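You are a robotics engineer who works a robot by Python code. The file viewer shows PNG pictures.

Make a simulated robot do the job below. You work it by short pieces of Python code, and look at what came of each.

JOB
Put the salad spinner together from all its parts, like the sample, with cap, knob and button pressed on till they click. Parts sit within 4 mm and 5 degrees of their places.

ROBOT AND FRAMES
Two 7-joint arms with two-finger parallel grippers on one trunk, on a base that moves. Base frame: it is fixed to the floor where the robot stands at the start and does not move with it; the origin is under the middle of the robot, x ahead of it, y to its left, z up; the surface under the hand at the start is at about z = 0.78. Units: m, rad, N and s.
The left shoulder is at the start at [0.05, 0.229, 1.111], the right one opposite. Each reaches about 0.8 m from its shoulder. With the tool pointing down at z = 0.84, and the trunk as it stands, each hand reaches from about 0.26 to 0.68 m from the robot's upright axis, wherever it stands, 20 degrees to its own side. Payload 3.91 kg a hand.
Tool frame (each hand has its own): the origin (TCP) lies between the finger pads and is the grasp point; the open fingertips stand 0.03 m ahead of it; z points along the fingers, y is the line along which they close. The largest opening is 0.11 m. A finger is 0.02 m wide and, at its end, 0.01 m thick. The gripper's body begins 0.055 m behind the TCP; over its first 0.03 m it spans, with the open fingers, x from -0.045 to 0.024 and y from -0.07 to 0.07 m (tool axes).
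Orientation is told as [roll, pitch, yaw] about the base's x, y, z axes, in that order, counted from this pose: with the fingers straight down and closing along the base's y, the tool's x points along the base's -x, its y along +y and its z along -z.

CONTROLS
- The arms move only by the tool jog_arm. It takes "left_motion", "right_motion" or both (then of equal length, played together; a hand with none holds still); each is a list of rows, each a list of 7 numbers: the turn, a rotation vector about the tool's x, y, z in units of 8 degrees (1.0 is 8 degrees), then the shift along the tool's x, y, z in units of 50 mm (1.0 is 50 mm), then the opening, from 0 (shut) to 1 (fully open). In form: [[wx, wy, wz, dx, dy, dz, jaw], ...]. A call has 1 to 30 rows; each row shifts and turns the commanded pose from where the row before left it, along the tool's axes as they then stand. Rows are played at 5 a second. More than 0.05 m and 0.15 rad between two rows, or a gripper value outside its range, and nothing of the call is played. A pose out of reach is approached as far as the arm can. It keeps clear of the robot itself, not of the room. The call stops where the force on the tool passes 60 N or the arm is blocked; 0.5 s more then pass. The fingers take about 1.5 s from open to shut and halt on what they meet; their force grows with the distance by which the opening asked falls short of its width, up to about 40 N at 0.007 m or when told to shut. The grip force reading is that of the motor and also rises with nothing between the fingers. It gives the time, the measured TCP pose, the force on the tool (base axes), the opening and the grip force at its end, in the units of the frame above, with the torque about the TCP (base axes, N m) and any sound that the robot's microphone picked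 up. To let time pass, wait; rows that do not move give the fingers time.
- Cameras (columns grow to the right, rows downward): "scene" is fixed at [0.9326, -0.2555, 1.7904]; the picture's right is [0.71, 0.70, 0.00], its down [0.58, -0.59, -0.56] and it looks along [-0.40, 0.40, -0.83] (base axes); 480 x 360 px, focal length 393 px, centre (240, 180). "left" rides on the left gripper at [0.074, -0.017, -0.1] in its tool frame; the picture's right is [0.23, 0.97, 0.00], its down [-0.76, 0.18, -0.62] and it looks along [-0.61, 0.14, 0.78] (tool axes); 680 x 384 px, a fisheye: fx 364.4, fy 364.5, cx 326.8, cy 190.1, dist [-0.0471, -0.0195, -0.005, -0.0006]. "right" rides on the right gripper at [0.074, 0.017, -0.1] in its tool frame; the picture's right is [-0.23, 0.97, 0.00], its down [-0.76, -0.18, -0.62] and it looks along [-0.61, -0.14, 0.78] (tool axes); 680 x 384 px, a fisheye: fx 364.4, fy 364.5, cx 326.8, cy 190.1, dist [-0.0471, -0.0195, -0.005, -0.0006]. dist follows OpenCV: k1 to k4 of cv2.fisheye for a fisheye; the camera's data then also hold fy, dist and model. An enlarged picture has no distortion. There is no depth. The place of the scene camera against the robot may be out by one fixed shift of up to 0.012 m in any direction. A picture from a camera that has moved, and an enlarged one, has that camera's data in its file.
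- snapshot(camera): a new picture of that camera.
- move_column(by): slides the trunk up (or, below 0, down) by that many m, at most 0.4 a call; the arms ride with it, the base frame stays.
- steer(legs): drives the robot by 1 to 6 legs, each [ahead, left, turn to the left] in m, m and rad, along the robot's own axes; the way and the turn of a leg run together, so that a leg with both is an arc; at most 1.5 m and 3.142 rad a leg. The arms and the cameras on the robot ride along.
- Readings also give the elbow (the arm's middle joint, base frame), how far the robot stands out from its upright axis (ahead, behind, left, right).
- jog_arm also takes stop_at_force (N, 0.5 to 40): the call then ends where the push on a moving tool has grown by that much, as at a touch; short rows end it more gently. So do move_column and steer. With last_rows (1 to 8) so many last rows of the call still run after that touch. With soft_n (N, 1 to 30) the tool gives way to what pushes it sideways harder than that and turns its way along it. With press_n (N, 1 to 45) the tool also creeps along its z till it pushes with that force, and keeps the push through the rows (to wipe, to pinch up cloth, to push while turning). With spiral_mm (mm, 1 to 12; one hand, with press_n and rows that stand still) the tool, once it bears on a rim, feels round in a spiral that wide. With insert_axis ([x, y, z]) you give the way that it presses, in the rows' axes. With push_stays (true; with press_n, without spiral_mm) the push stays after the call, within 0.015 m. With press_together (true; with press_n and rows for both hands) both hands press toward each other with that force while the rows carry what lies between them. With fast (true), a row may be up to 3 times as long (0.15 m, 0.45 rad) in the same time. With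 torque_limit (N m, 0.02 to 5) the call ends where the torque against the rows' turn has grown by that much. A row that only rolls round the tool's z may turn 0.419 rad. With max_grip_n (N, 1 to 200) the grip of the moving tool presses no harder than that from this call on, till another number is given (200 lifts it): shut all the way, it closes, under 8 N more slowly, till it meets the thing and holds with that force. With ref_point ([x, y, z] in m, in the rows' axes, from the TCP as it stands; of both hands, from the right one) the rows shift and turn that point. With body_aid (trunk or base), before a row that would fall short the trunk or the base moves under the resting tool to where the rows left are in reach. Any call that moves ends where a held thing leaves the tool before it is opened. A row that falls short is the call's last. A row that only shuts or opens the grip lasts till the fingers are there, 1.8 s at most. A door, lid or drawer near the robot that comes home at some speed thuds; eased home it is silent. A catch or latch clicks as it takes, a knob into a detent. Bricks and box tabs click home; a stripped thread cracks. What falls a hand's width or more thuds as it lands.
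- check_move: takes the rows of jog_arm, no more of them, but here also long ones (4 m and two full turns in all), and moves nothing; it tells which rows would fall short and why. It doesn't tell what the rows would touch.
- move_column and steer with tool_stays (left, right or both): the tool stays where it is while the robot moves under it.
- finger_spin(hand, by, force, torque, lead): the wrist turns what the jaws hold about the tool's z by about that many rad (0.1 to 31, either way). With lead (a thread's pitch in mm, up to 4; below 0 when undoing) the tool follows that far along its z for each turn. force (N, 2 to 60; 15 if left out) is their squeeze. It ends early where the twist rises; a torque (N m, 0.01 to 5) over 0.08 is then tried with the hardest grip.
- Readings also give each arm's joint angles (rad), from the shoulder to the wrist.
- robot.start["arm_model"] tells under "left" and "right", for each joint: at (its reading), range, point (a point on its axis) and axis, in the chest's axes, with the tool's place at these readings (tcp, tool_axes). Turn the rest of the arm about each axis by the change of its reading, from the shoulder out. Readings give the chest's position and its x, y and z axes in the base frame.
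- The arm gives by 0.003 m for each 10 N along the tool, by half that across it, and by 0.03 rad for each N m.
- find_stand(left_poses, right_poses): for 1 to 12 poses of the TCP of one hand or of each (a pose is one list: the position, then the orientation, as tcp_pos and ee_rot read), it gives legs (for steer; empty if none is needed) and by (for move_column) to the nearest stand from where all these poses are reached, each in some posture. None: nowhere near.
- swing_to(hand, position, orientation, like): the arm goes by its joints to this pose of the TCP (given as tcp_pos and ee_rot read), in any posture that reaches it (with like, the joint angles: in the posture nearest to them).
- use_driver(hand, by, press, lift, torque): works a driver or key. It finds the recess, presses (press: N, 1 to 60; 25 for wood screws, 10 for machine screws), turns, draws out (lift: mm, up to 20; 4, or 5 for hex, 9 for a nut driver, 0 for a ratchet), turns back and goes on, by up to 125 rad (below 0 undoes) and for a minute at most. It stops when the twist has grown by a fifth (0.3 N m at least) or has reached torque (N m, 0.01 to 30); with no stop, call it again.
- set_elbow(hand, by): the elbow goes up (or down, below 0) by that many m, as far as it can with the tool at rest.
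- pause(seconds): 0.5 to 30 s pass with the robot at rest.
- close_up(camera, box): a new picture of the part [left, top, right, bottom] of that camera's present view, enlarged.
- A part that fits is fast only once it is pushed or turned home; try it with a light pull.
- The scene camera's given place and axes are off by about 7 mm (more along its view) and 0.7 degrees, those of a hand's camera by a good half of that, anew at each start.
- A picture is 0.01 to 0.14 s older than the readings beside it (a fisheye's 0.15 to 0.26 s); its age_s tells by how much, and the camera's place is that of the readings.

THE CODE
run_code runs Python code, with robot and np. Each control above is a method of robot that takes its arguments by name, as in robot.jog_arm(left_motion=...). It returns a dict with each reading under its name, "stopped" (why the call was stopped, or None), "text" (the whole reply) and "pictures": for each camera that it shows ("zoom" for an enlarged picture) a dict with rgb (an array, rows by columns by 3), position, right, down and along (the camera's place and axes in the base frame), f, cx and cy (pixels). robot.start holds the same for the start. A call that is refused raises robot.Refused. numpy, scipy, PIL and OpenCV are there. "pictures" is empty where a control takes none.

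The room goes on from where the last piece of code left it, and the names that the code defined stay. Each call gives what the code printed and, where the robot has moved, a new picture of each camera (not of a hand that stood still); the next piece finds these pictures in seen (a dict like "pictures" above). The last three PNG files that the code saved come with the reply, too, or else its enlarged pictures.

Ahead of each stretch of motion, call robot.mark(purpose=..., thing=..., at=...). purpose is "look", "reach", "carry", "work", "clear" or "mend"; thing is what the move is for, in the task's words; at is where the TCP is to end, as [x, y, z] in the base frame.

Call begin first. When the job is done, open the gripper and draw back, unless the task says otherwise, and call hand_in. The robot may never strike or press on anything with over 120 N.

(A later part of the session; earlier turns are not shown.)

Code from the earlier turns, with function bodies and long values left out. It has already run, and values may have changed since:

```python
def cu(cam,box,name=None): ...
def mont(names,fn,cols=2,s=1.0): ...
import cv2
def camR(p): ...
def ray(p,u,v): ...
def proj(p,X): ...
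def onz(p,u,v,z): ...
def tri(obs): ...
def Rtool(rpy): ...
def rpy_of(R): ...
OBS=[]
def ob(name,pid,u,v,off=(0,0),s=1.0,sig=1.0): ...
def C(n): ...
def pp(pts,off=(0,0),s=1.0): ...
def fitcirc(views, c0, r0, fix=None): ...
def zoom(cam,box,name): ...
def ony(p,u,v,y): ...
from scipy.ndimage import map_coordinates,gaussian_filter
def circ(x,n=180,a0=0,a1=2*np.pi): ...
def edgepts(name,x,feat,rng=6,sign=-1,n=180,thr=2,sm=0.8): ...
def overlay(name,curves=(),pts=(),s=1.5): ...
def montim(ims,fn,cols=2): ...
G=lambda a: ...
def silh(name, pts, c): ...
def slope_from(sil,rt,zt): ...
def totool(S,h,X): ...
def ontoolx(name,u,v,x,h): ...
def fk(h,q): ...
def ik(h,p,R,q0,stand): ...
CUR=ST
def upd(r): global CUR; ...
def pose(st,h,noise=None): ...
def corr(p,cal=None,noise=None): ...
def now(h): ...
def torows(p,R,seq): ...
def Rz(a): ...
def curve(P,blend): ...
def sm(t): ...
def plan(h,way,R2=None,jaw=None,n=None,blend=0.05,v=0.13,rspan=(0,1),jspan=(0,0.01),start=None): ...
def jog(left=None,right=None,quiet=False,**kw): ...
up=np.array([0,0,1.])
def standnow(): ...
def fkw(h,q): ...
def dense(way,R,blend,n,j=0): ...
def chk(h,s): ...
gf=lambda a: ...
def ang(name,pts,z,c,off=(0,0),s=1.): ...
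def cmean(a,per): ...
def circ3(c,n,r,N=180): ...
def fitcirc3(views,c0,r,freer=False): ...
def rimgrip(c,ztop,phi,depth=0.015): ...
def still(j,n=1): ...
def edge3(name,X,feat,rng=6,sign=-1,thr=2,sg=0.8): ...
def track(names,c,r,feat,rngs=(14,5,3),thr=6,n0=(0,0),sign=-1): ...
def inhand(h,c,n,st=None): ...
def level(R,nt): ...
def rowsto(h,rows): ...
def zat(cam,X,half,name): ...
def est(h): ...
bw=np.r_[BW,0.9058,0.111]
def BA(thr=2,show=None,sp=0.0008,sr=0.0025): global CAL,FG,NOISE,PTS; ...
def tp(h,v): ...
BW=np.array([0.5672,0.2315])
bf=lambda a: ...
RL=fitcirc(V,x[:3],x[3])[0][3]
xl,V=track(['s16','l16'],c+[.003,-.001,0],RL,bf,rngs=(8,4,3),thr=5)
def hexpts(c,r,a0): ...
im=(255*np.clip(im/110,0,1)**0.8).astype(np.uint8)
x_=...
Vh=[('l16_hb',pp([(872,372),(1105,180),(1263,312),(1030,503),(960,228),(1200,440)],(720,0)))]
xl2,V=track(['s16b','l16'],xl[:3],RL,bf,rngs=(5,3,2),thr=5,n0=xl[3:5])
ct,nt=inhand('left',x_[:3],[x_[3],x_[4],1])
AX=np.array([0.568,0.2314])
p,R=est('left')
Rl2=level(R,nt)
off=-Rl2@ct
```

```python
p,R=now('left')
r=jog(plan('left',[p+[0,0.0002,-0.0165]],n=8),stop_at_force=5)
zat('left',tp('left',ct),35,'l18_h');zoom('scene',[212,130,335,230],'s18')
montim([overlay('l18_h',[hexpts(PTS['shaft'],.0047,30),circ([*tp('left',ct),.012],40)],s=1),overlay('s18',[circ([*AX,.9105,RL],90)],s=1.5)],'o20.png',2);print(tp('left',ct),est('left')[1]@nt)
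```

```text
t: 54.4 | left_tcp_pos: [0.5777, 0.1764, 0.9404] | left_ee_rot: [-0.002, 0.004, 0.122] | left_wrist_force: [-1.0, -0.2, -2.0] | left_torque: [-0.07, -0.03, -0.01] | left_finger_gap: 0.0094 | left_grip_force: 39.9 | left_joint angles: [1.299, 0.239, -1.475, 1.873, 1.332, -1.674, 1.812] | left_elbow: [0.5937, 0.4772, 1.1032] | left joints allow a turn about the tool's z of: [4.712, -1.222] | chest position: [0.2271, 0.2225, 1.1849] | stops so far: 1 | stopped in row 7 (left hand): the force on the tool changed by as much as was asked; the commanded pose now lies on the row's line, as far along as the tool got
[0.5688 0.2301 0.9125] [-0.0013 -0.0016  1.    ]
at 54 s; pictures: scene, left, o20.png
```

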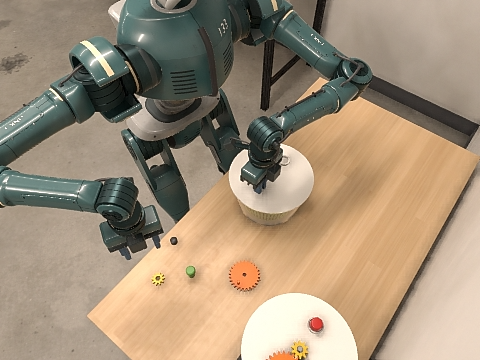

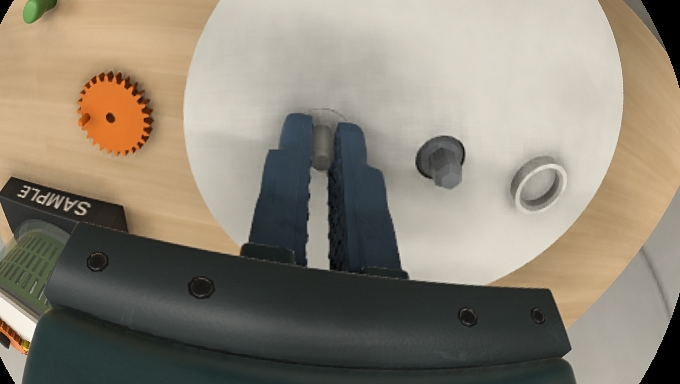

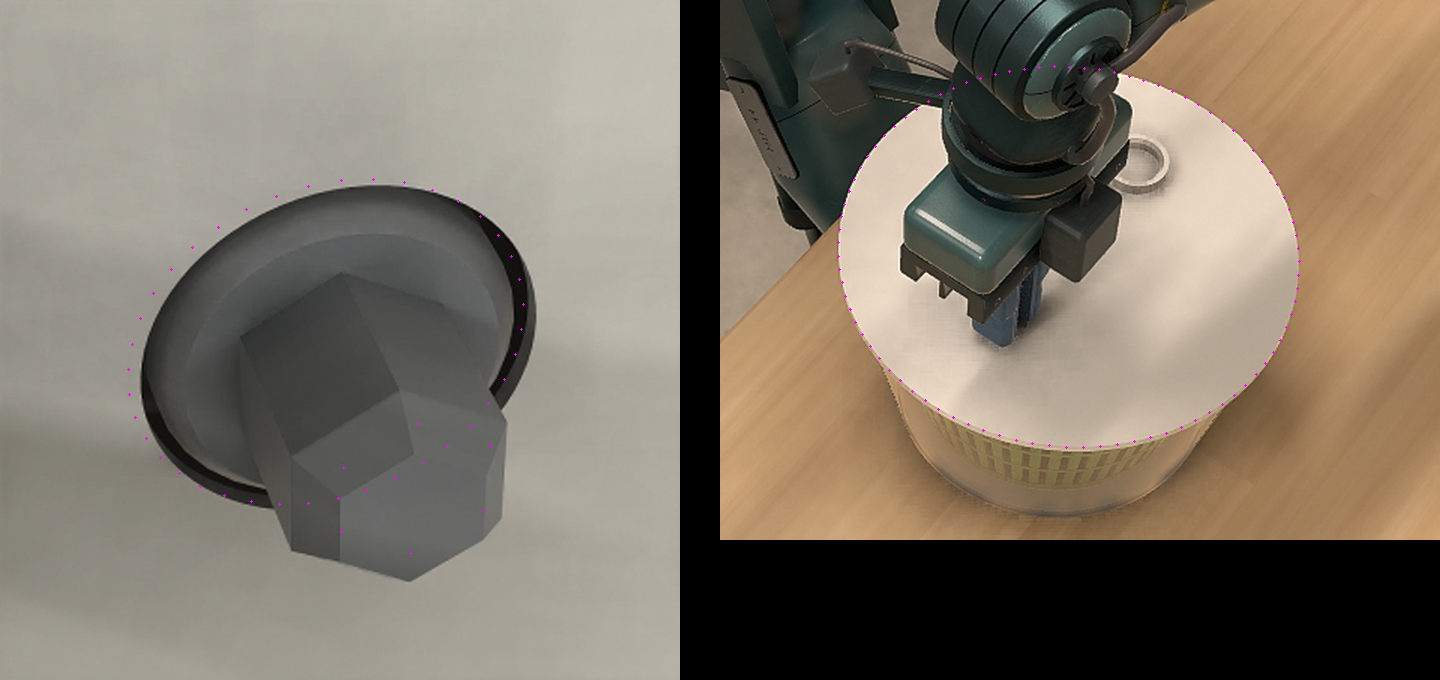

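```python
robot.mark(purpose='work',thing='lid',at=list(map(float,now('left')[0]-[0,0,.001])))
r=jog(still(0,4),press_n=10)
print(tp('left',ct),est('left')[1]@nt)
```

```text
t: 55.3 | left_tcp_pos: [0.5778, 0.1763, 0.9401] | left_ee_rot: [0.0, 0.004, 0.124] | left_wrist_force: [-0.6, 1.6, 9.5] | left_mean force: [-0.51, 0.88, 7.21] | left_torque: [0.08, 0.06, 0.01] | left_finger_gap: 0.0094 | left_grip_force: 39.6 | left_joint angles: [1.297, 0.237, -1.475, 1.869, 1.33, -1.676, 1.81] | left_elbow: [0.5908, 0.4765, 1.1059] | left joints allow a turn about the tool's z of: [4.712, -1.222] | chest position: [0.2259, 0.2234, 1.1854] | stops so far: 1
[0.5687 0.2301 0.9123] [-0.001  -0.0036  1.    ]
at 55 s; pictures: scene
```

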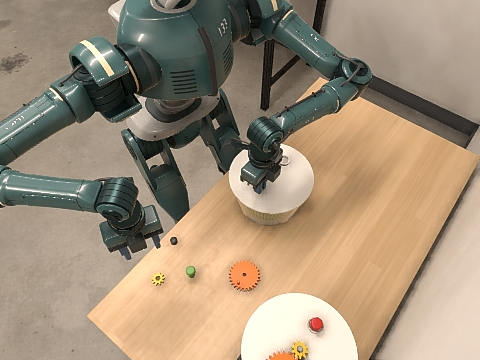

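```python
p,R=now('left');BT=PTS['button'].copy();print(BT)
Rbt=Rtool([0,0,-0.2])
Lm=plan('left',[np.r_[p[:2],0.995],[.46,.5,.985],np.r_[BT[:2],0.93],np.r_[BT[:2],0.86]],Rbt,n=20,blend=[.025,.1,.035],rspan=(0.15,0.9))
S_=rowsto('left',Lm)
print(chk('left',S_+[(np.r_[BT[:2],.818],Rbt,.02),(np.r_[BT[:2],.86],Rbt,.02),([.5,.47,.97],Rtool([0,0,-.5]),.02),([.561,.292,.98],Rtool([0,0,-.7]),.02),([.561,.292,.948],Rtool([0,0,-.7]),.02)]))
```

```text
[0.4031 0.6684 0.8011]
left hand would fall short: row 9, 10, 11, 12, 13, 14, 15, 16, 17, 18, 19, 20, 21, 22, 23, 24 (row 9: joint 4 at its end (1 is at the shoulder); short by 0.025 m and 0.01
at 55 s; pictures: scene
```

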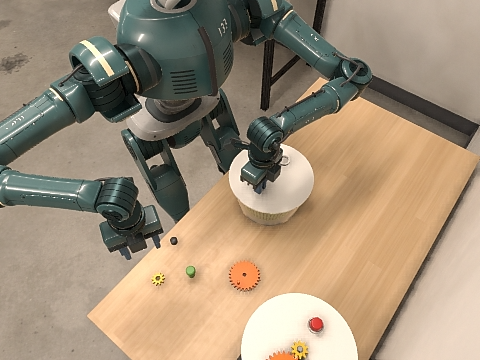

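```python
for via,yaw in [([[.58,.36,.995],[.53,.58,.88]],0.3),([[.56,.36,.995],[.51,.56,.87]],0.3),([[.56,.36,.995],[.51,.56,.87]],0.9),([[.56,.36,.995],[.51,.56,.87]],-0.2)]:
    Rbt=Rtool([0,0,yaw])
    Lm=plan('left',[np.r_[p[:2],0.995],*via,np.r_[BT[:2],0.86]],Rbt,n=20,blend=[.025,.06,.08],rspan=(0.15,0.9))
    S_=rowsto('left',Lm)
    print(via,yaw,chk('left',S_+[(np.r_[BT[:2],.818],Rbt,.02),(np.r_[BT[:2],.845],Rbt,.02),([.53,.56,.86],Rtool([0,0,0]),.02),([.57,.42,.96],Rtool([0,0,-.5]),.02),([.561,.292,.98],Rtool([0,0,-.7]),.02),([.561,.292,.948],Rtool([0,0,-.7]),.02)]))
```

```text
[[0.58, 0.36, 0.995], [0.53, 0.58, 0.88]] 0.3 every row is in reach
[[0.56, 0.36, 0.995], [0.51, 0.56, 0.87]] 0.3 every row is in reach
[[0.56, 0.36, 0.995], [0.51, 0.56, 0.87]] 0.9 every row is in reach
[[0.56, 0.36, 0.995], [0.51, 0.56, 0.87]] -0.2 every row is in reach
at 55 s; pictures: scene
```

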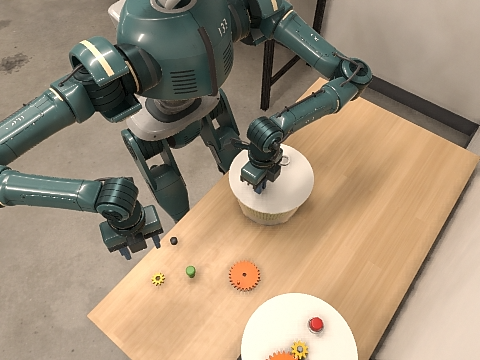

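```python
robot.mark(purpose='clear',thing='lid',at=list(map(float,p+[0,0,.05])))
r=jog([[0,0,0,0,0,-0.001/.05,0.022/.11]]+still(0.022,1))
p,R=now('left');Rbt=Rtool([0,0,0.12])
robot.mark(purpose='reach',thing='button',at=[float(BT[0]),float(BT[1]),0.86])
Lm=plan('left',[np.r_[p[:2],0.995],[.58,.36,.995],[.53,.58,.88],np.r_[BT[:2],0.86]],Rbt,n=22,blend=[.025,.06,.08],jaw=0.04,jspan=(.3,.6))
r=jog(Lm)
ob('r3_pin','pinion',1061,1040.5,(720,680),sig=2)
BA(show=['pinion','gear','cap','knob'])
zp=PTS['pinion'][2]
a,r_,c=ang('r3_pin',[(1034,957),(1118,975),(1145,1058),(1089,1123),(1005,1106),(977,1025)],zp,None,(720,680));hexP=cmean(a,60);print('hex',hexP,r_.mean(),c)
a,r_,c=ang('r3_pin',[(1014,828),(1144,842),(1238,945),(1262,1062),(1206,1175),(1104,1236),(985,1224),(891,1145),(859,1025),(904,900)],zp,None,(720,680));thP=cmean(a,36);print('teeth',thP,r_.mean(),c)
PN=PTS['pinion'][:2].copy()
Rpin=Rtool([0,0,np.radians(thP+54-90)])
robot.mark(purpose='reach',thing='small gear',at=[float(PN[0]),float(PN[1]),0.8115])
Rm=plan('right',[np.r_[PN,0.84]],Rpin,n=9)
print(chk('right',rowsto('right',Rm)+[(np.r_[PN,0.812],Rpin,0),(np.r_[PN,0.86],Rpin,0),([.55,.05,.98],Rpin,0),([.568,.231,.98],Rtool([0,0,-.6]),0),([.568,.231,.94],Rtool([0,0,-.6]),0)]))
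r=jog(None,Rm)
zat('right',PTS['pinion'],60,'r20');zat('scene',np.r_[AX,.915],36,'s20')
montim([overlay('r20',[PTS['pinion']],s=1),overlay('s20',[PTS['shaft']],s=1.9)],'o21.png',2)
```

```text
t: 56.1 | left_tcp_pos: [0.5773, 0.1781, 0.9401] | left_ee_rot: [-0.007, 0.009, 0.122] | left_wrist_force: [-1.2, -1.7, 3.5] | left_torque: [-0.02, -0.01, -0.02] | left_finger_gap: 0.0218 | left_grip_force: 0.0 | left_joint angles: [1.292, 0.243, -1.473, 1.871, 1.328, -1.667, 1.805] | left_elbow: [0.5926, 0.4774, 1.1037] | left joints allow a turn about the tool's z of: [4.712, -1.222] | chest position: [0.2262, 0.2231, 1.1853] | stops so far: 1
t: 61.0 | left_tcp_pos: [0.401, 0.6694, 0.8582] | left_ee_rot: [0.0, 0.001, 0.122] | left_wrist_force: [0.4, -0.6, 0.9] | left_torque: [-0.02, 0.0, 0.02] | left_finger_gap: 0.0403 | left_grip_force: 0.1 | left_joint angles: [0.836, 2.091, -1.74, 2.314, 1.227, -0.74, 0.546] | left_elbow: [0.2147, 0.7324, 1.2743] | left joints allow a turn about the tool's z of: [6.283, -2.618] | chest position: [0.2264, 0.2232, 1.1849] | stops so far: 1
s14_f ('F', 'left', 1, 1) [-3.5 -4.2]
42.6 {'scene': array([ 0.0015,  0.0005,  0.0106, -0.0085, -0.0012, -0.0009]), 'left': array([-0.0014, -0.0007, -0.001 , -0.0089,  0.0097,  0.0064]), 'right': array([-0.    ,  0.0011,  0.0098, -0.0019, -0.0018,  0.0002])} [0.0097 0.0009 0.0283 0.7805]
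pinion [ 0.5279 -0.1497  0.7903]
gear [0.6801 0.0159 0.7908]
cap [ 0.4742 -0.0517  0.7933]
knob [ 0.5791 -0.0793  0.8164]
{(1, 'right'): array([ 0.8, -0.3, -0. , -0. , -0.6,  0.8]), (2, 'left'): array([ 1. ,  0.4,  1.1, -1.9, -3. ,  0.1]), (3, 'left'): array([-0.3,  0.1, -0.3,  1.1,  0.2, -2.4]), (3, 'right'): array([-0. ,  0.4, -0.1,  0.6,  0.1, -0. ]), (8, 'left'): array([ 0.8, -0.2,  1.1,  0.3, -3.1, -0.8]), (11, 'left'): array([ 0.1, -0.3,  0.1, -0.1, -0. , -0. ]), (17, 'left'): array([-1.4, -0.7, -1. ,  1.4,  2.1, -0.4]), (18, 'left'): array([-0.2,  0.7,  0.1,  0.1, -0. , -0.1]), (20, 'left'): array([-0.1,  0.3, -0. ,  0.4,  0.5,  0.3])}
hex -15.717732771077074 0.00737452998345802 [ 0.528  -0.1497]
teeth 13.927657110072225 0.01742372213000199 [ 0.5281 -0.1499]
every row is in reach
t: 63.2 | right_tcp_pos: [0.5277, -0.1501, 0.8392] | right_ee_rot: [-0.002, 0.005, -0.385] | right_wrist_force: [-0.9, -0.1, -0.7] | right_torque: [-0.02, 0.01, 0.02] | right_finger_gap: 0.0557 | right_grip_force: 0.0 | right_joint angles: [1.347, 1.365, -1.883, 2.089, -1.894, 1.143, -2.035] | right_elbow: [0.3125, -0.316, 1.1583] | right joints allow a turn about the tool's z of: [5.061, -0.873] | chest position: [0.2263, 0.2232, 1.1849] | stops so far: 1
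at 63 s; pictures: scene, right, left, o21.png
```

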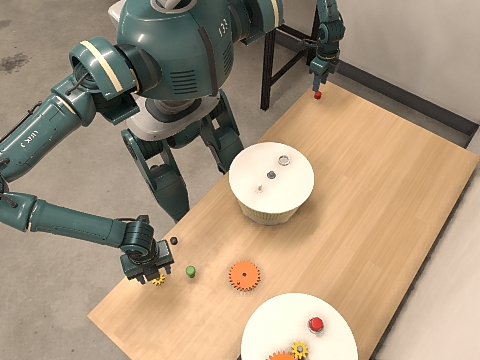

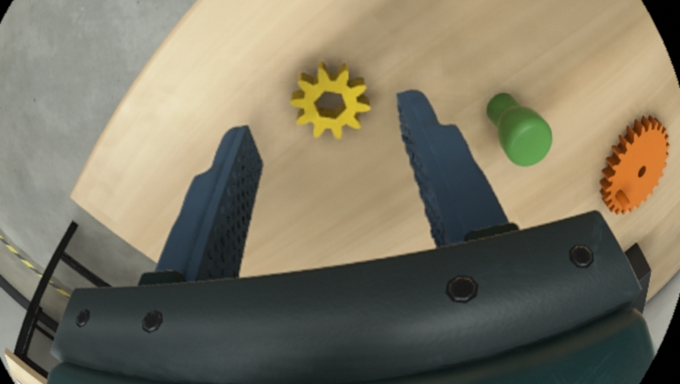

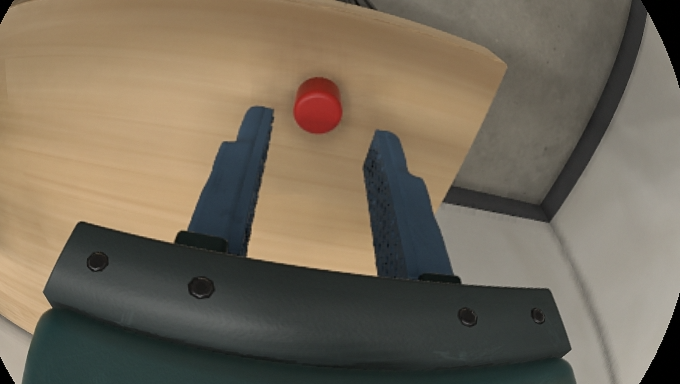

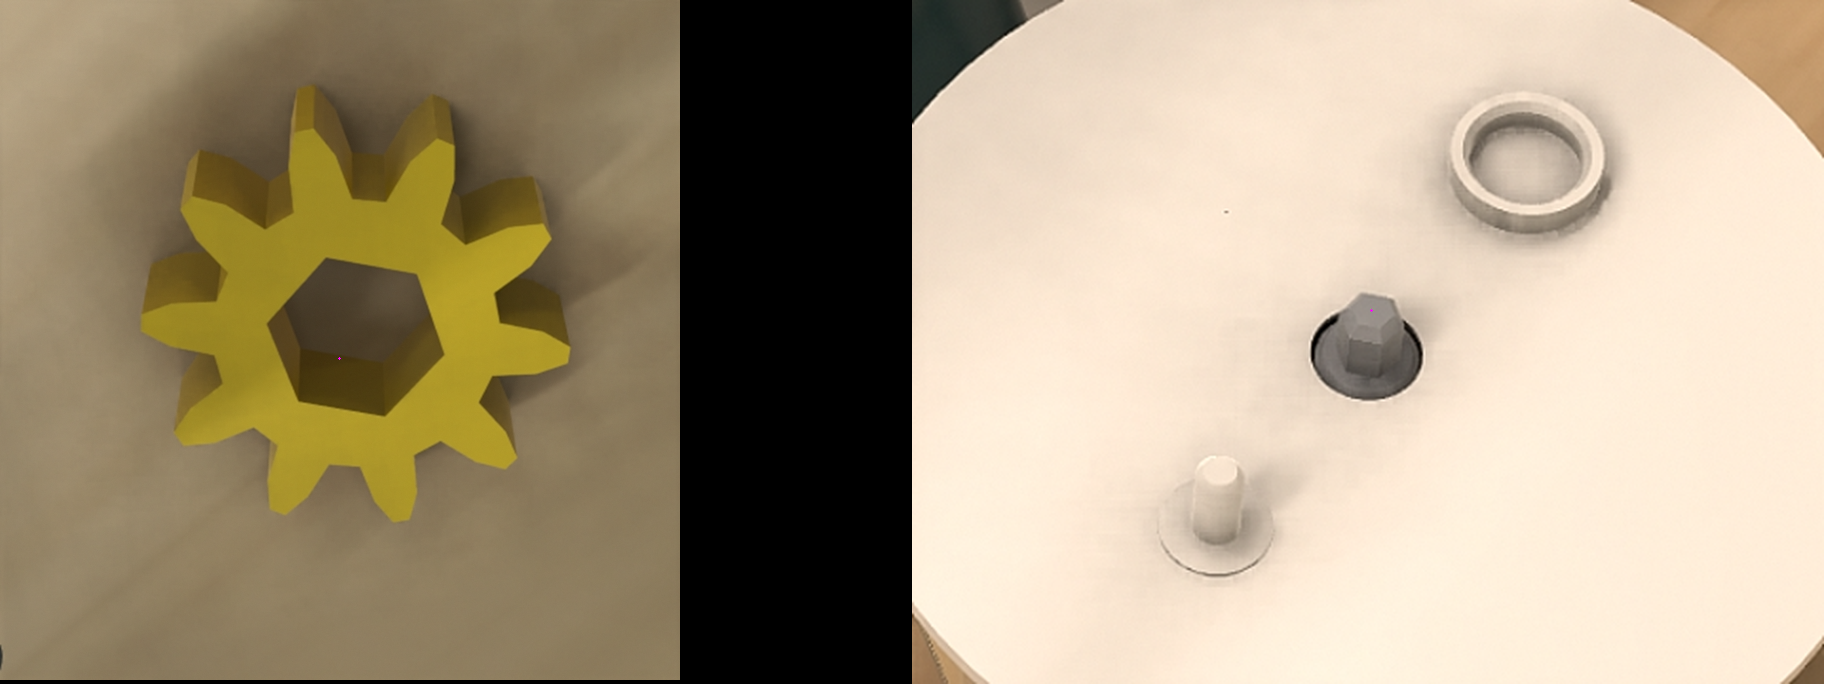

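```python
hx=np.array([(326,257.5),(417,273.5),(444.5,353.5),(385.5,416.5),(299,401.5),(267,323.5)])
def diagc(h):
    A=np.zeros((2,2));b=np.zeros(2)
    for i in range(len(h)//2):
        d=h[i+len(h)//2]-h[i];d=d/np.linalg.norm(d);M=np.eye(2)-np.outer(d,d);A+=M;b+=M@h[i]
    return np.linalg.solve(A,b)
ob('r20','pinion',*diagc(hx),sig=1.5)
ob('r20','Tp',300,348,sig=2);ob('r3_pin','Tp',1009,1071,(720,680),sig=2)
BA(show=['pinion','Tp'])
print(inhand('right',PTS['pinion'],up));zp=PTS['pinion'][2]
a,r_,c=ang('r20',hx,zp,None);print('hex',cmean(a,60),r_.mean(),c)
PN=PTS['pinion'][:2].copy()
r=jog(None,plan('right',[np.r_[PN,0.825],np.r_[PN,0.812]],Rpin,n=6,blend=.005,jaw=0.046,jspan=(0,.8),start=est('right')),stop_at_force=5)
zat('right',PTS['pinion'],75,'r21')
montim([overlay('r21',[tp('right',[0,0,.0217])],s=1)],'o22.png',1)
```

```text
s14_f ('F', 'left', 1, 1) [-3.5 -4. ]
r20 pinion [-3.8 -0.3]
80.5 {'scene': array([ 0.0016,  0.0005,  0.0109, -0.0086, -0.0012, -0.0014]), 'left': array([-0.0015, -0.0007, -0.0009, -0.009 ,  0.01  ,  0.0066]), 'right': array([-0.0001,  0.0011,  0.01  , -0.0018, -0.0016,  0.0005])} [0.0097 0.0009 0.0282 0.7787]
pinion [ 0.5281 -0.1497  0.7896]
Tp [ 0.5314 -0.1577  0.7758]
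{(2, 'left'): array([ 1. ,  0.4,  1.1, -1.9, -3.1,  0.1]), (3, 'left'): array([-0.2,  0.1, -0.3,  1.1,  0.2, -2.3]), (3, 'right'): array([-0.2,  0.4, -0. ,  0.4, -0.1,  0. ]), (8, 'left'): array([ 0.8, -0. ,  1.1,  0.4, -3.1, -0.7]), (11, 'left'): array([ 0.1, -0.1,  0.1, -0.1, -0. , -0. ]), (17, 'left'): array([-1.4, -0.6, -1. ,  1.5,  2.1, -0.4]), (18, 'left'): array([-0.2,  0.7,  0.2,  0.1, -0. , -0.1]), (20, 'left'): array([-0.1,  0.5, -0.2,  0.5,  0.6,  0.3]), (26, 'right'): array([ 0.5, -1.6,  0.6, -0.1,  0.1, -0. ])}
(array([0.0006, 0.0019, 0.0502]), array([ 0.0051, -0.0021, -1.    ]))
hex -15.620632571460808 0.00732961691074617 [ 0.5283 -0.1495]
t: 65.0 | right_tcp_pos: [0.5272, -0.1471, 0.8117] | right_ee_rot: [-0.001, 0.001, -0.382] | right_wrist_force: [0.0, -0.5, -0.4] | right_torque: [-0.04, 0.01, -0.02] | right_finger_gap: 0.0461 | right_grip_force: 0.0 | right_joint angles: [1.349, 1.312, -1.977, 2.04, -1.936, 1.058, -2.002] | right_elbow: [0.3254, -0.3083, 1.1556] | right joints allow a turn about the tool's z of: [5.061, -1.047] | chest position: [0.2264, 0.2232, 1.1853] | stops so far: 1
at 65 s; pictures: scene, right, o22.png
```

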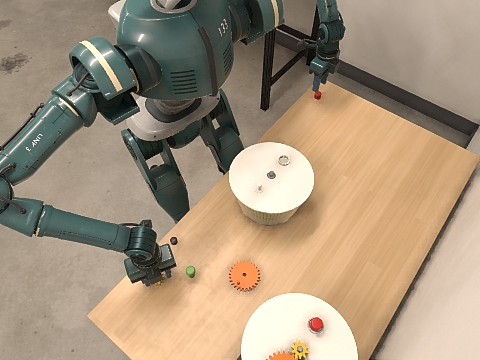

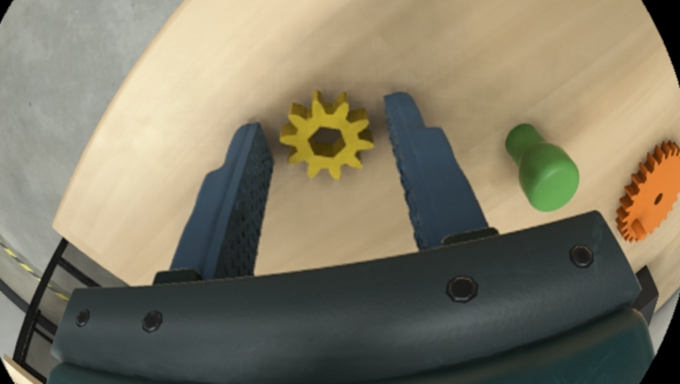

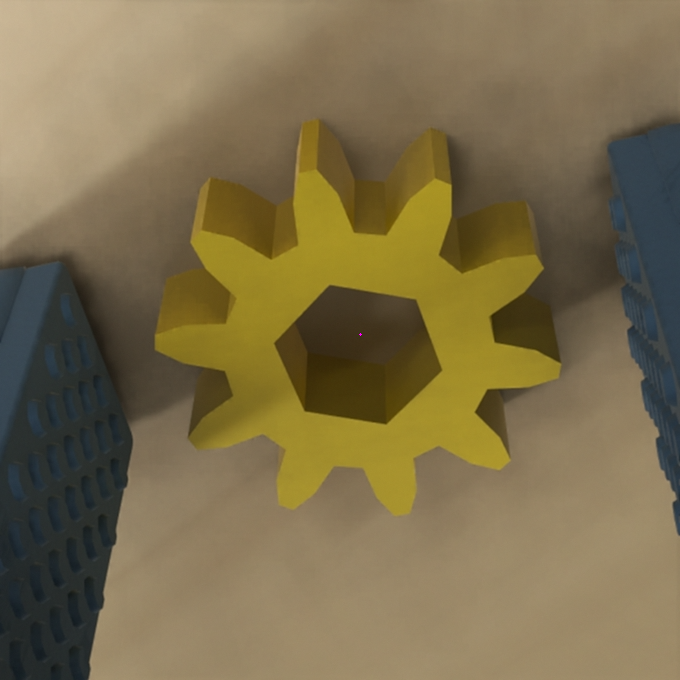

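```python
OBS[:]=[o for o in OBS if o[1]!='Tp']
hx=np.array([(330,285),(416,298.5),(442,370),(386,424),(305,411),(275,342)])
ob('r21','pinion',*diagc(hx),sig=1.5)
BA(show=['pinion','shaft'])
zat('scene',PTS['shaft'],20,'s21');
r=jog(None,still(0))
assert 0.029<CUR['right_finger_gap']<0.037
Rp2=Rz(np.radians(-14.5))@Rpin
robot.mark(purpose='carry',thing='small gear',at=[float(AX[0]),float(AX[1]),0.943])
p,R=now('right');zg_pn=p[2]
off=-Rp2@np.array([-0.0012,0,0])
Rm=plan('right',[p+[0,0,.05],[.545,.03,.98],np.r_[AX,.98]+off,np.r_[AX,.966]+off],Rp2,n=19,blend=[.03,.08,.014],rspan=(.2,.9))
r=jog(None,Rm)
zat('right',tp('right',[0,0,.025]),75,'r22');zat('scene',np.r_[AX,.93],22,'s22')
montim([overlay('r22',[hexpts(PTS['shaft'],.0047,30)],s=1),overlay('s22',[PTS['shaft']],s=1.5),overlay('s21',[hexpts(PTS['shaft'],.0047,30)],s=1.5)],'o23.png',2)
```

```text
s14_f ('F', 'left', 1, 1) [-3.4 -3.8]
45.5 {'scene': array([ 0.0012,  0.0008,  0.0119, -0.0083, -0.0007, -0.0012]), 'left': array([-0.0015, -0.0009, -0.0007, -0.0092,  0.0101,  0.0066]), 'right': array([-0.0001,  0.001 ,  0.0102, -0.0018, -0.0012,  0.0006])} [0.0097 0.0009 0.0285 0.78  ]
pinion [ 0.528 -0.149  0.79 ]
shaft [0.5683 0.2315 0.9267]
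{(3, 'left'): array([-0.2,  0.1, -0.2,  0.9,  0.2, -2.4]), (3, 'right'): array([-0. ,  1.1, -0.2,  1. ,  0. ,  0. ]), (8, 'left'): array([ 0.8, -0. ,  1.1,  0.5, -3.1, -0.6]), (11, 'left'): array([ 0. , -0.1,  0. , -0.1, -0. , -0. ]), (17, 'left'): array([-1.5, -0.6, -0.9,  1.5,  2.1, -0.4]), (18, 'left'): array([-0.3,  0.8,  0.3,  0.1,  0. , -0.1]), (20, 'left'): array([-0.1,  0.5, -0.1,  0.7,  0.6,  0.3]), (26, 'right'): array([ 0.5, -1.2,  0.4, -0.4, -0.2, -0. ]), (27, 'right'): array([-0.7, -0.6, -0.1, -0.1,  0.1, -0. ])}
t: 65.6 | right_tcp_pos: [0.5273, -0.1471, 0.8118] | right_ee_rot: [0.0, 0.003, -0.391] | right_wrist_force: [0.5, -0.5, 0.7] | right_mean force: [0.13, -0.2, 0.12] | right_torque: [-0.03, 0.0, 0.02] | right_finger_gap: 0.0323 | right_grip_force: 39.4 | right_joint angles: [1.347, 1.312, -1.976, 2.04, -1.937, 1.058, -1.993] | right_elbow: [0.3254, -0.3083, 1.1556] | right joints allow a turn about the tool's z of: [5.061, -1.047] | chest position: [0.2264, 0.2233, 1.1853] | stops so far: 1
t: 69.7 | right_tcp_pos: [0.5638, 0.2329, 0.9657] | right_ee_rot: [0.002, -0.005, -0.63] | right_wrist_force: [-0.5, -0.3, -0.9] | right_torque: [-0.01, 0.0, 0.01] | right_finger_gap: 0.0323 | right_grip_force: 39.8 | right_joint angles: [1.58, 0.166, -1.672, 1.887, -1.599, 1.477, -0.869] | right_elbow: [0.5642, -0.0652, 1.1835] | right joints allow a turn about the tool's z of: [3.84, -2.094] | chest position: [0.2276, 0.2227, 1.1846] | stops so far: 1
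at 70 s; pictures: scene, right, o23.png
```

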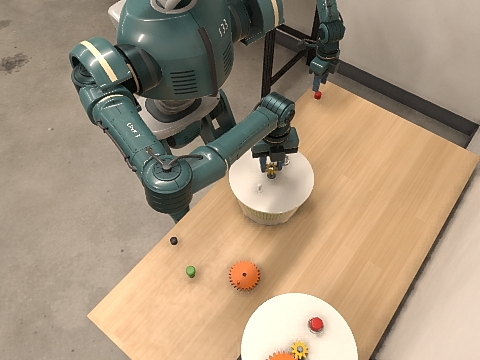

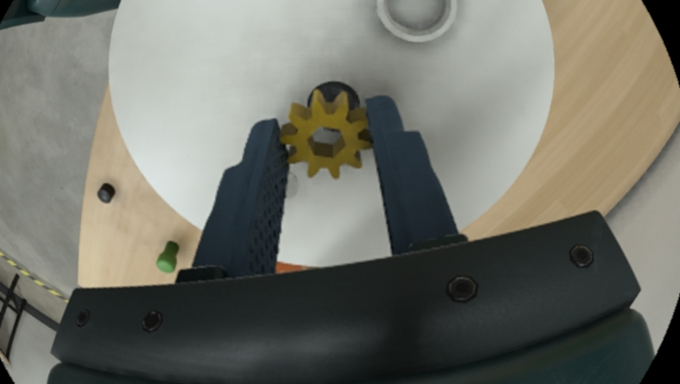

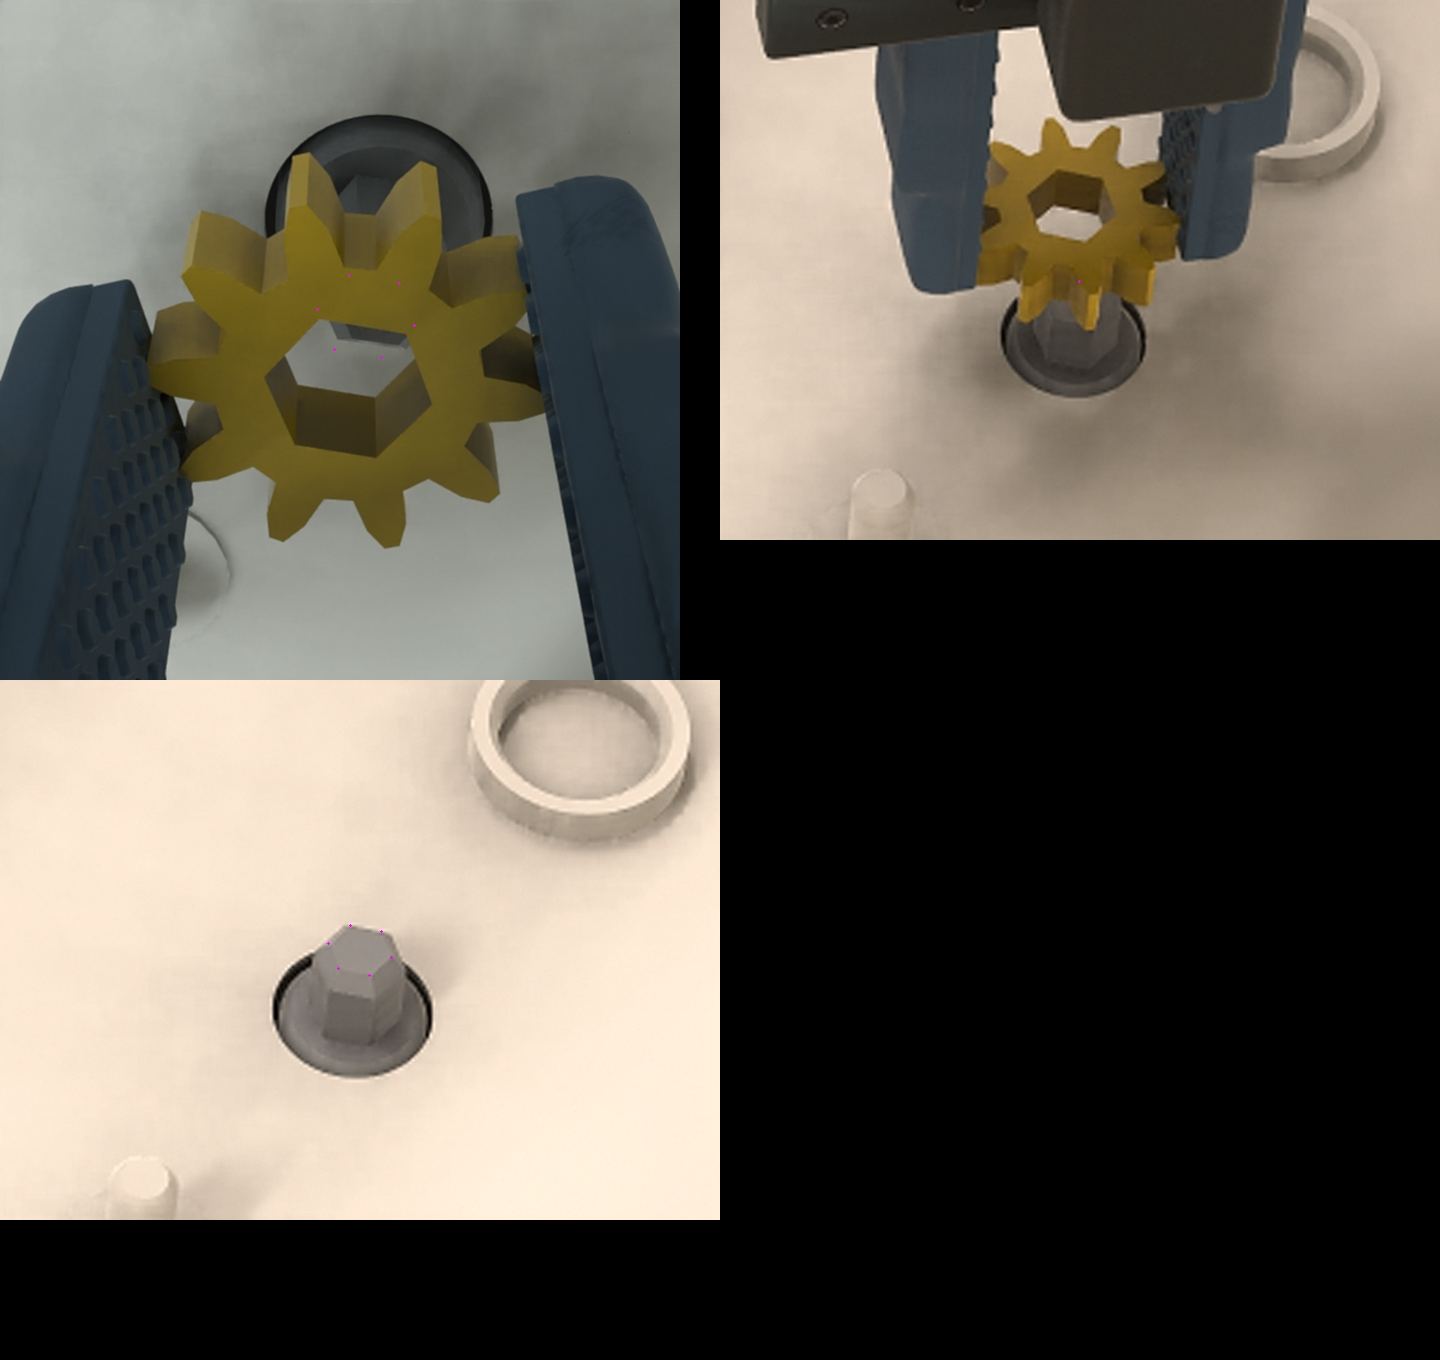

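```python
h1=np.array([(320,319),(406,334),(432,403),(376,458),(294,444),(264,377.)]);h2=pp([(1058,169),(1103,177),(1116,213),(1085,242),(1039,234),(1027,198)],(720,0),1.5)
cp,e=tri([(C('r22'),*diagc(h1)),(C('s22'),*diagc(h2))]);print('pinion',cp,e,inhand('right',cp,up))
a,r_,c=ang('r22',h1,cp[2],None);print('hex',cmean(a,60),r_.mean(),c);hexP=cmean(a,60)
Vr=('r22',np.array([(265,215),(378,114),(492,215),(300,141),(460,144.)]));Vs=('s22',pp([(1001,335),(1076,397),(1146,345),(1020,376),(1128,379)],(720,0),1.5))
xh,sd=fitcirc([Vr,Vs],[*AX,.911],.012);print('hole',xh,sd)
h3=pp([(354,926),(388,933),(397,956),(372,975),(340,968),(331,944)],(0,680),1.5)
a,r_,c=ang('s21',h3,PTS['shaft'][2],None);print('shaft',cmean(a,60),r_.mean(),c)
e1=[onz(C('r22'),*q,PTS['shaft'][2]) for q in[(337,340),(385,346)]];print(np.degrees(np.arctan2(*(e1[1]-e1[0])[1::-1])),e1)
print(tri([(C('r22'),337,340),(C('s21'),*h3[4])]),tri([(C('r22'),385,346),(C('s21'),*h3[3])]))
zat('right',[.5608,.292,.918],50,'r22_ring');zoom('right',[100,0,560,270],'r22_lid');zoom('scene',[215,130,335,220],'s22_lid')
for n in ['r22_lid']: track([n],[*AX,.911],RL,bf,rngs=(12,4,2),thr=5)
montim([overlay('r22_ring',s=1),overlay('r22',[circ(xh,40)],s=1)],'o24.png',2)
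```

```text
pinion [0.565  0.2321 0.9441] [0.000446890564653257, 0.0004468905646534595] (array([-0.0013, -0.    ,  0.0216]), array([-0.005,  0.002, -1.   ]))
hex 29.769340721689595 0.00731827204038717 [0.5653 0.2323]
hole [0.568  0.2328 0.9094 0.0119] 0.53
shaft 28.976536597498438 0.004766310388042384 [0.5687 0.2319]
32.38395538810114 [array([0.5678, 0.2278, 0.9267]), array([0.5717, 0.2303, 0.9267])]
(array([0.568 , 0.2275, 0.926 ]), [4.4084529252266165e-06, 4.4084529252290475e-06]) (array([0.5721, 0.23  , 0.9258]), [3.4373975850680154e-05, 3.437397585077955e-05])
[ 0.5692  0.2328  0.9079 -0.0043 -0.0008  0.1142] 0.03 [118]
at 70 s; pictures: o24.png
```

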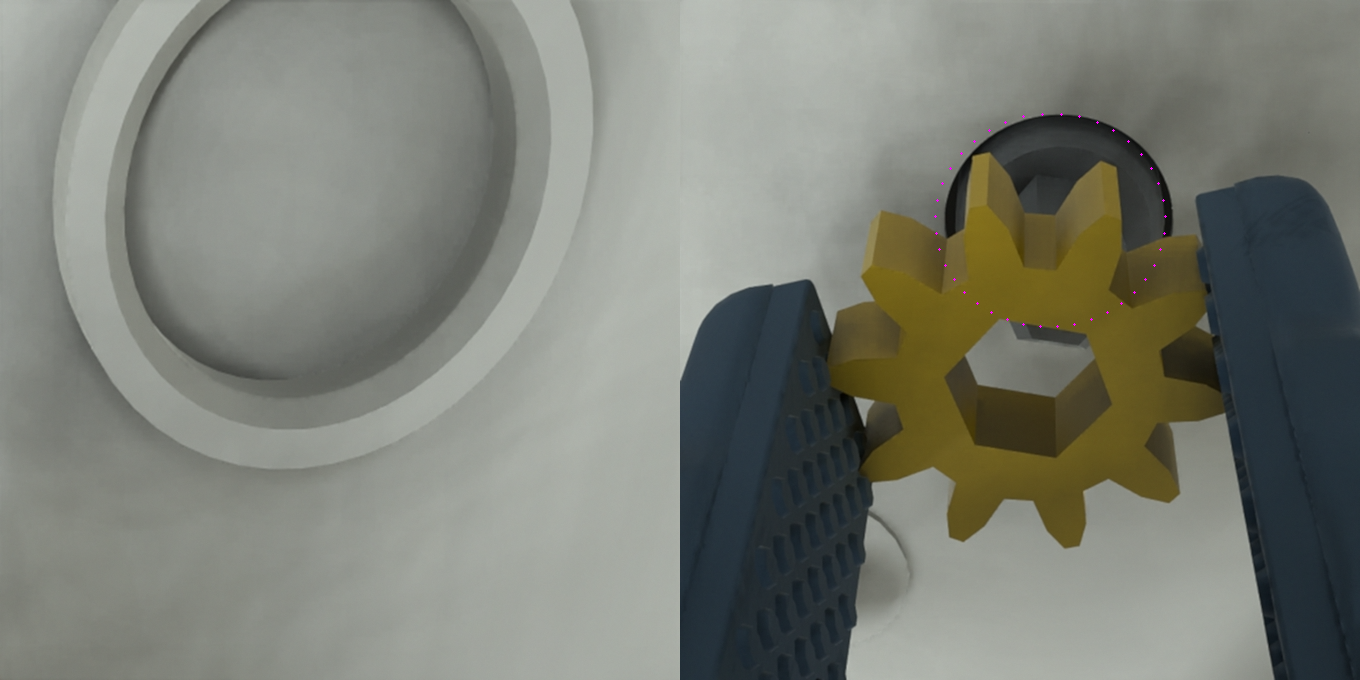

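```python
p,R=now('right');ctp=inhand('right',cp,up)[0]
R2=Rtool([0,0,CUR['right_ee_rot'][2]-0.008]);tgt=cp+[.0035,.0005,-.0075]
r=jog(None,plan('right',[tgt-R2@ctp],R2,n=4),stop_at_force=3)
def look(k,X,hr=75,hs=22,h='right',cur=(),Xs=None):
    zat(h,X,hr,'h%d'%k);zat('scene',X if Xs is None else Xs,hs,'s%d'%k)
    montim([overlay('h%d'%k,cur,s=1),overlay('s%d'%k,cur,s=1.5)],'k%d.png'%k,2)
look(23,tp('right',[0,0,.025]),cur=[hexpts(tp('right',ctp),.0073,29.3)]);print(tp('right',ctp))
```

```text
t: 70.8 | right_tcp_pos: [0.5677, 0.2332, 0.9571] | right_ee_rot: [-0.001, -0.007, -0.638] | right_wrist_force: [-0.2, 0.4, -0.3] | right_torque: [-0.01, -0.02, 0.0] | right_finger_gap: 0.0323 | right_grip_force: 40.1 | right_joint angles: [1.566, 0.164, -1.684, 1.871, -1.613, 1.466, -0.873] | right_elbow: [0.5621, -0.0634, 1.1818] | right joints allow a turn about the tool's z of: [3.84, -2.094] | chest position: [0.2276, 0.2228, 1.1846] | stops so far: 1
[0.5688 0.2323 0.9355]
at 71 s; pictures: scene, right, k23.png
```

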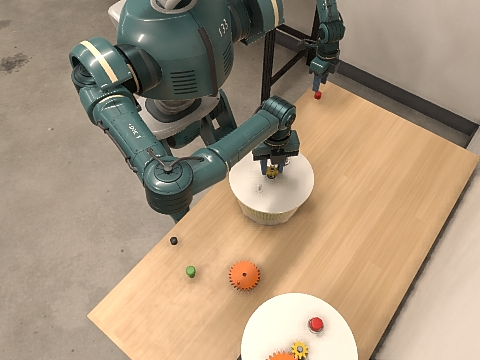

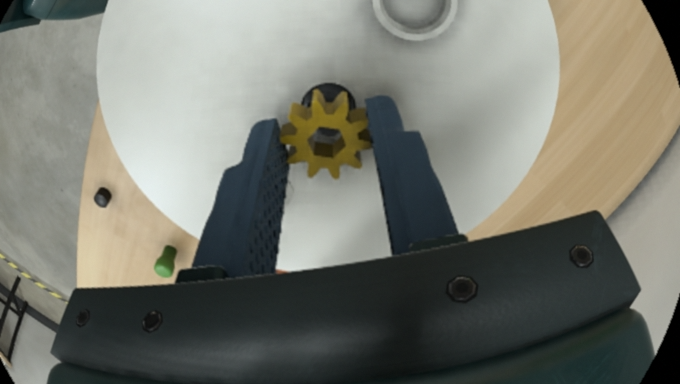

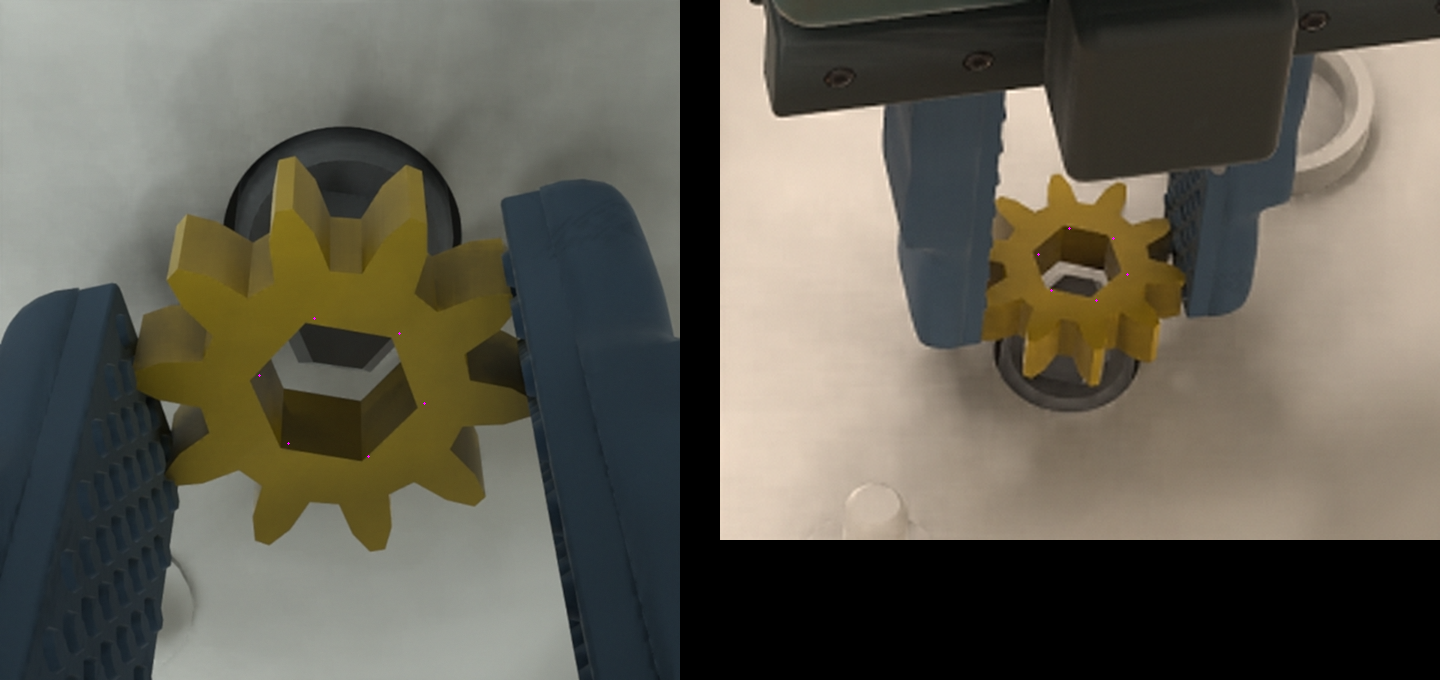

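```python
p,R=now('right')
r=jog(None,plan('right',[p+[0,0,-0.0175]],n=8),stop_at_force=6)
look(24,tp('right',[0,0,.025]),hs=26);print(tp('right',ctp))
```

```text
t: 72.6 | right_tcp_pos: [0.5681, 0.2327, 0.9437] | right_ee_rot: [-0.001, -0.007, -0.637] | right_wrist_force: [-0.3, 0.0, 6.1] | right_torque: [-0.09, 0.01, 0.05] | right_finger_gap: 0.0323 | right_grip_force: 39.9 | right_joint angles: [1.541, 0.162, -1.71, 1.862, -1.646, 1.443, -0.874] | right_elbow: [0.5633, -0.0651, 1.1713] | right joints allow a turn about the tool's z of: [3.84, -2.094] | chest position: [0.2274, 0.2227, 1.1847] | stops so far: 1
[0.5692 0.2318 0.9221]
at 73 s; pictures: scene, right, k24.png
```

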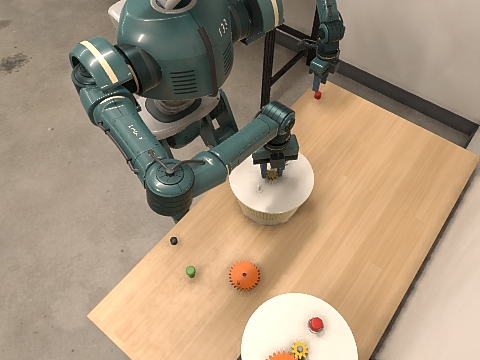

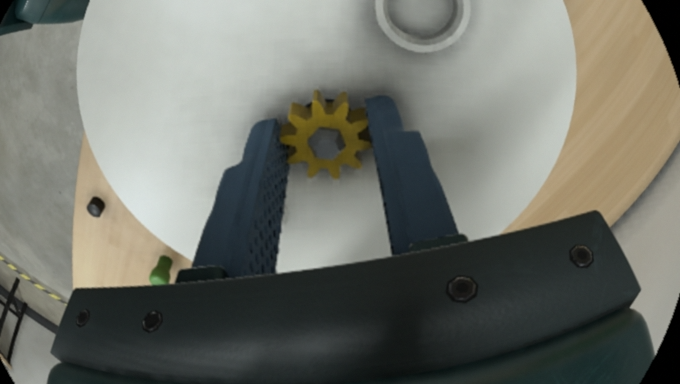

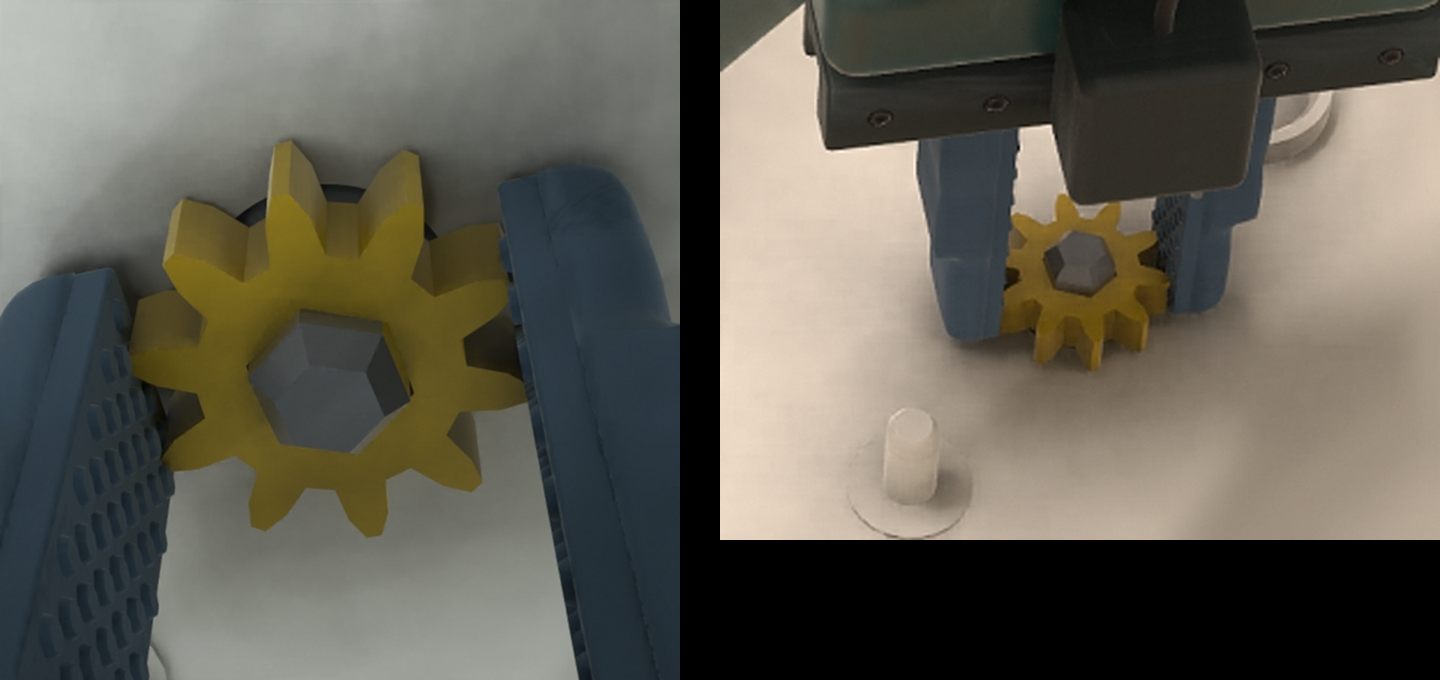

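```python
zt_=tp('right',ctp)[2]
a,r_,cP=ang('h24',[(283,199),(412,209),(376,537),(258,529),(478,487),(133,355),(168,268)],zt_,onz(C('h24'),*diagc(np.array([(301,309),(388,323),(414,393),(358,449),(275,435),(246,367.)])),zt_)[:2]);thP=cmean(a,36);print('pinion teeth',thP,a.round(1),r_.round(4),cP)
def rect(name,c,half,n=600):
    g=np.linspace(-half,half,n);X,Y=np.meshgrid(g,-g);P=np.c_[c[0]+X.ravel(),c[1]+Y.ravel(),np.full(n*n,c[2])]
    p=C(name);q=(proj(p,P)-.5).astype(np.float32).reshape(n,n,2);return cv2.remap(p['rgb'],q[...,0],q[...,1],cv2.INTER_LINEAR)
def phase(name,c,N,rs,rin):
    p=C(name);im=p['rgb'].astype(float);t=np.linspace(0,2*np.pi,1440,endpoint=False)
    def smp(r):
        q=proj(p,circ([*c,r],1440))-.5;return np.stack([map_coordinates(im[...,k],[q[:,1],q[:,0]],order=1) for k in range(3)],1)
    ref=smp(rin);out=[]
    for r in rs:
        m=np.exp(-(np.linalg.norm(smp(r)-ref,axis=1)/18)**2);z=np.sum(m*np.exp(1j*N*t));out.append((round(np.degrees(np.angle(z))/N,2),round(abs(z)/m.sum(),2)))
    return out
for n in ['s_gear','r_gear','r1_gear','l16_g']: print(n,phase(n,PTS['gear'],26,[.038,.0395,.0405],.033))
a,r_,c=ang('l16_g',[(89,950),(466,1279),(611,1133),(291,825),(428,872),(188,1166)],PTS['gear'][2],PTS['gear'][:2]);print(cmean(a,360/26),r_)
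PO=onz(C('s24'),*pp((913,425),(720,0),1.5),0.9335);print('post',PO,np.degrees(np.arctan2(*(PO[:2]-AX)[::-1])),np.linalg.norm(PO[:2]-AX))
```

```text
pinion teeth -0.6425591102177649 [ 142.7  107.8  -35.8  -72.5    0.1 -148.3 -178.7] [0.0169 0.0169 0.0173 0.0172 0.0173 0.0167 0.0168] [0.5679 0.2318]
s_gear [(np.float64(-3.09), np.float64(0.79)), (np.float64(-3.09), np.float64(0.86)), (np.float64(-3.08), np.float64(0.93))]
r_gear [(np.float64(-3.1), np.float64(0.78)), (np.float64(-3.12), np.float64(0.87)), (np.float64(-3.13), np.float64(0.94))]
r1_gear [(np.float64(-3.07), np.float64(0.77)), (np.float64(-3.06), np.float64(0.86)), (np.float64(-3.05), np.float64(0.94))]
l16_g [(np.float64(-3.09), np.float64(0.76)), (np.float64(-3.08), np.float64(0.85)), (np.float64(-3.09), np.float64(0.94))]
4.355305546224282 [0.1691 0.2554 0.1899 0.1074 0.1108 0.2339]
post [0.5759 0.1764 0.9335] -81.77621560840988 0.05557744477490195
at 73 s; pictures: none, as the robot has not moved
```

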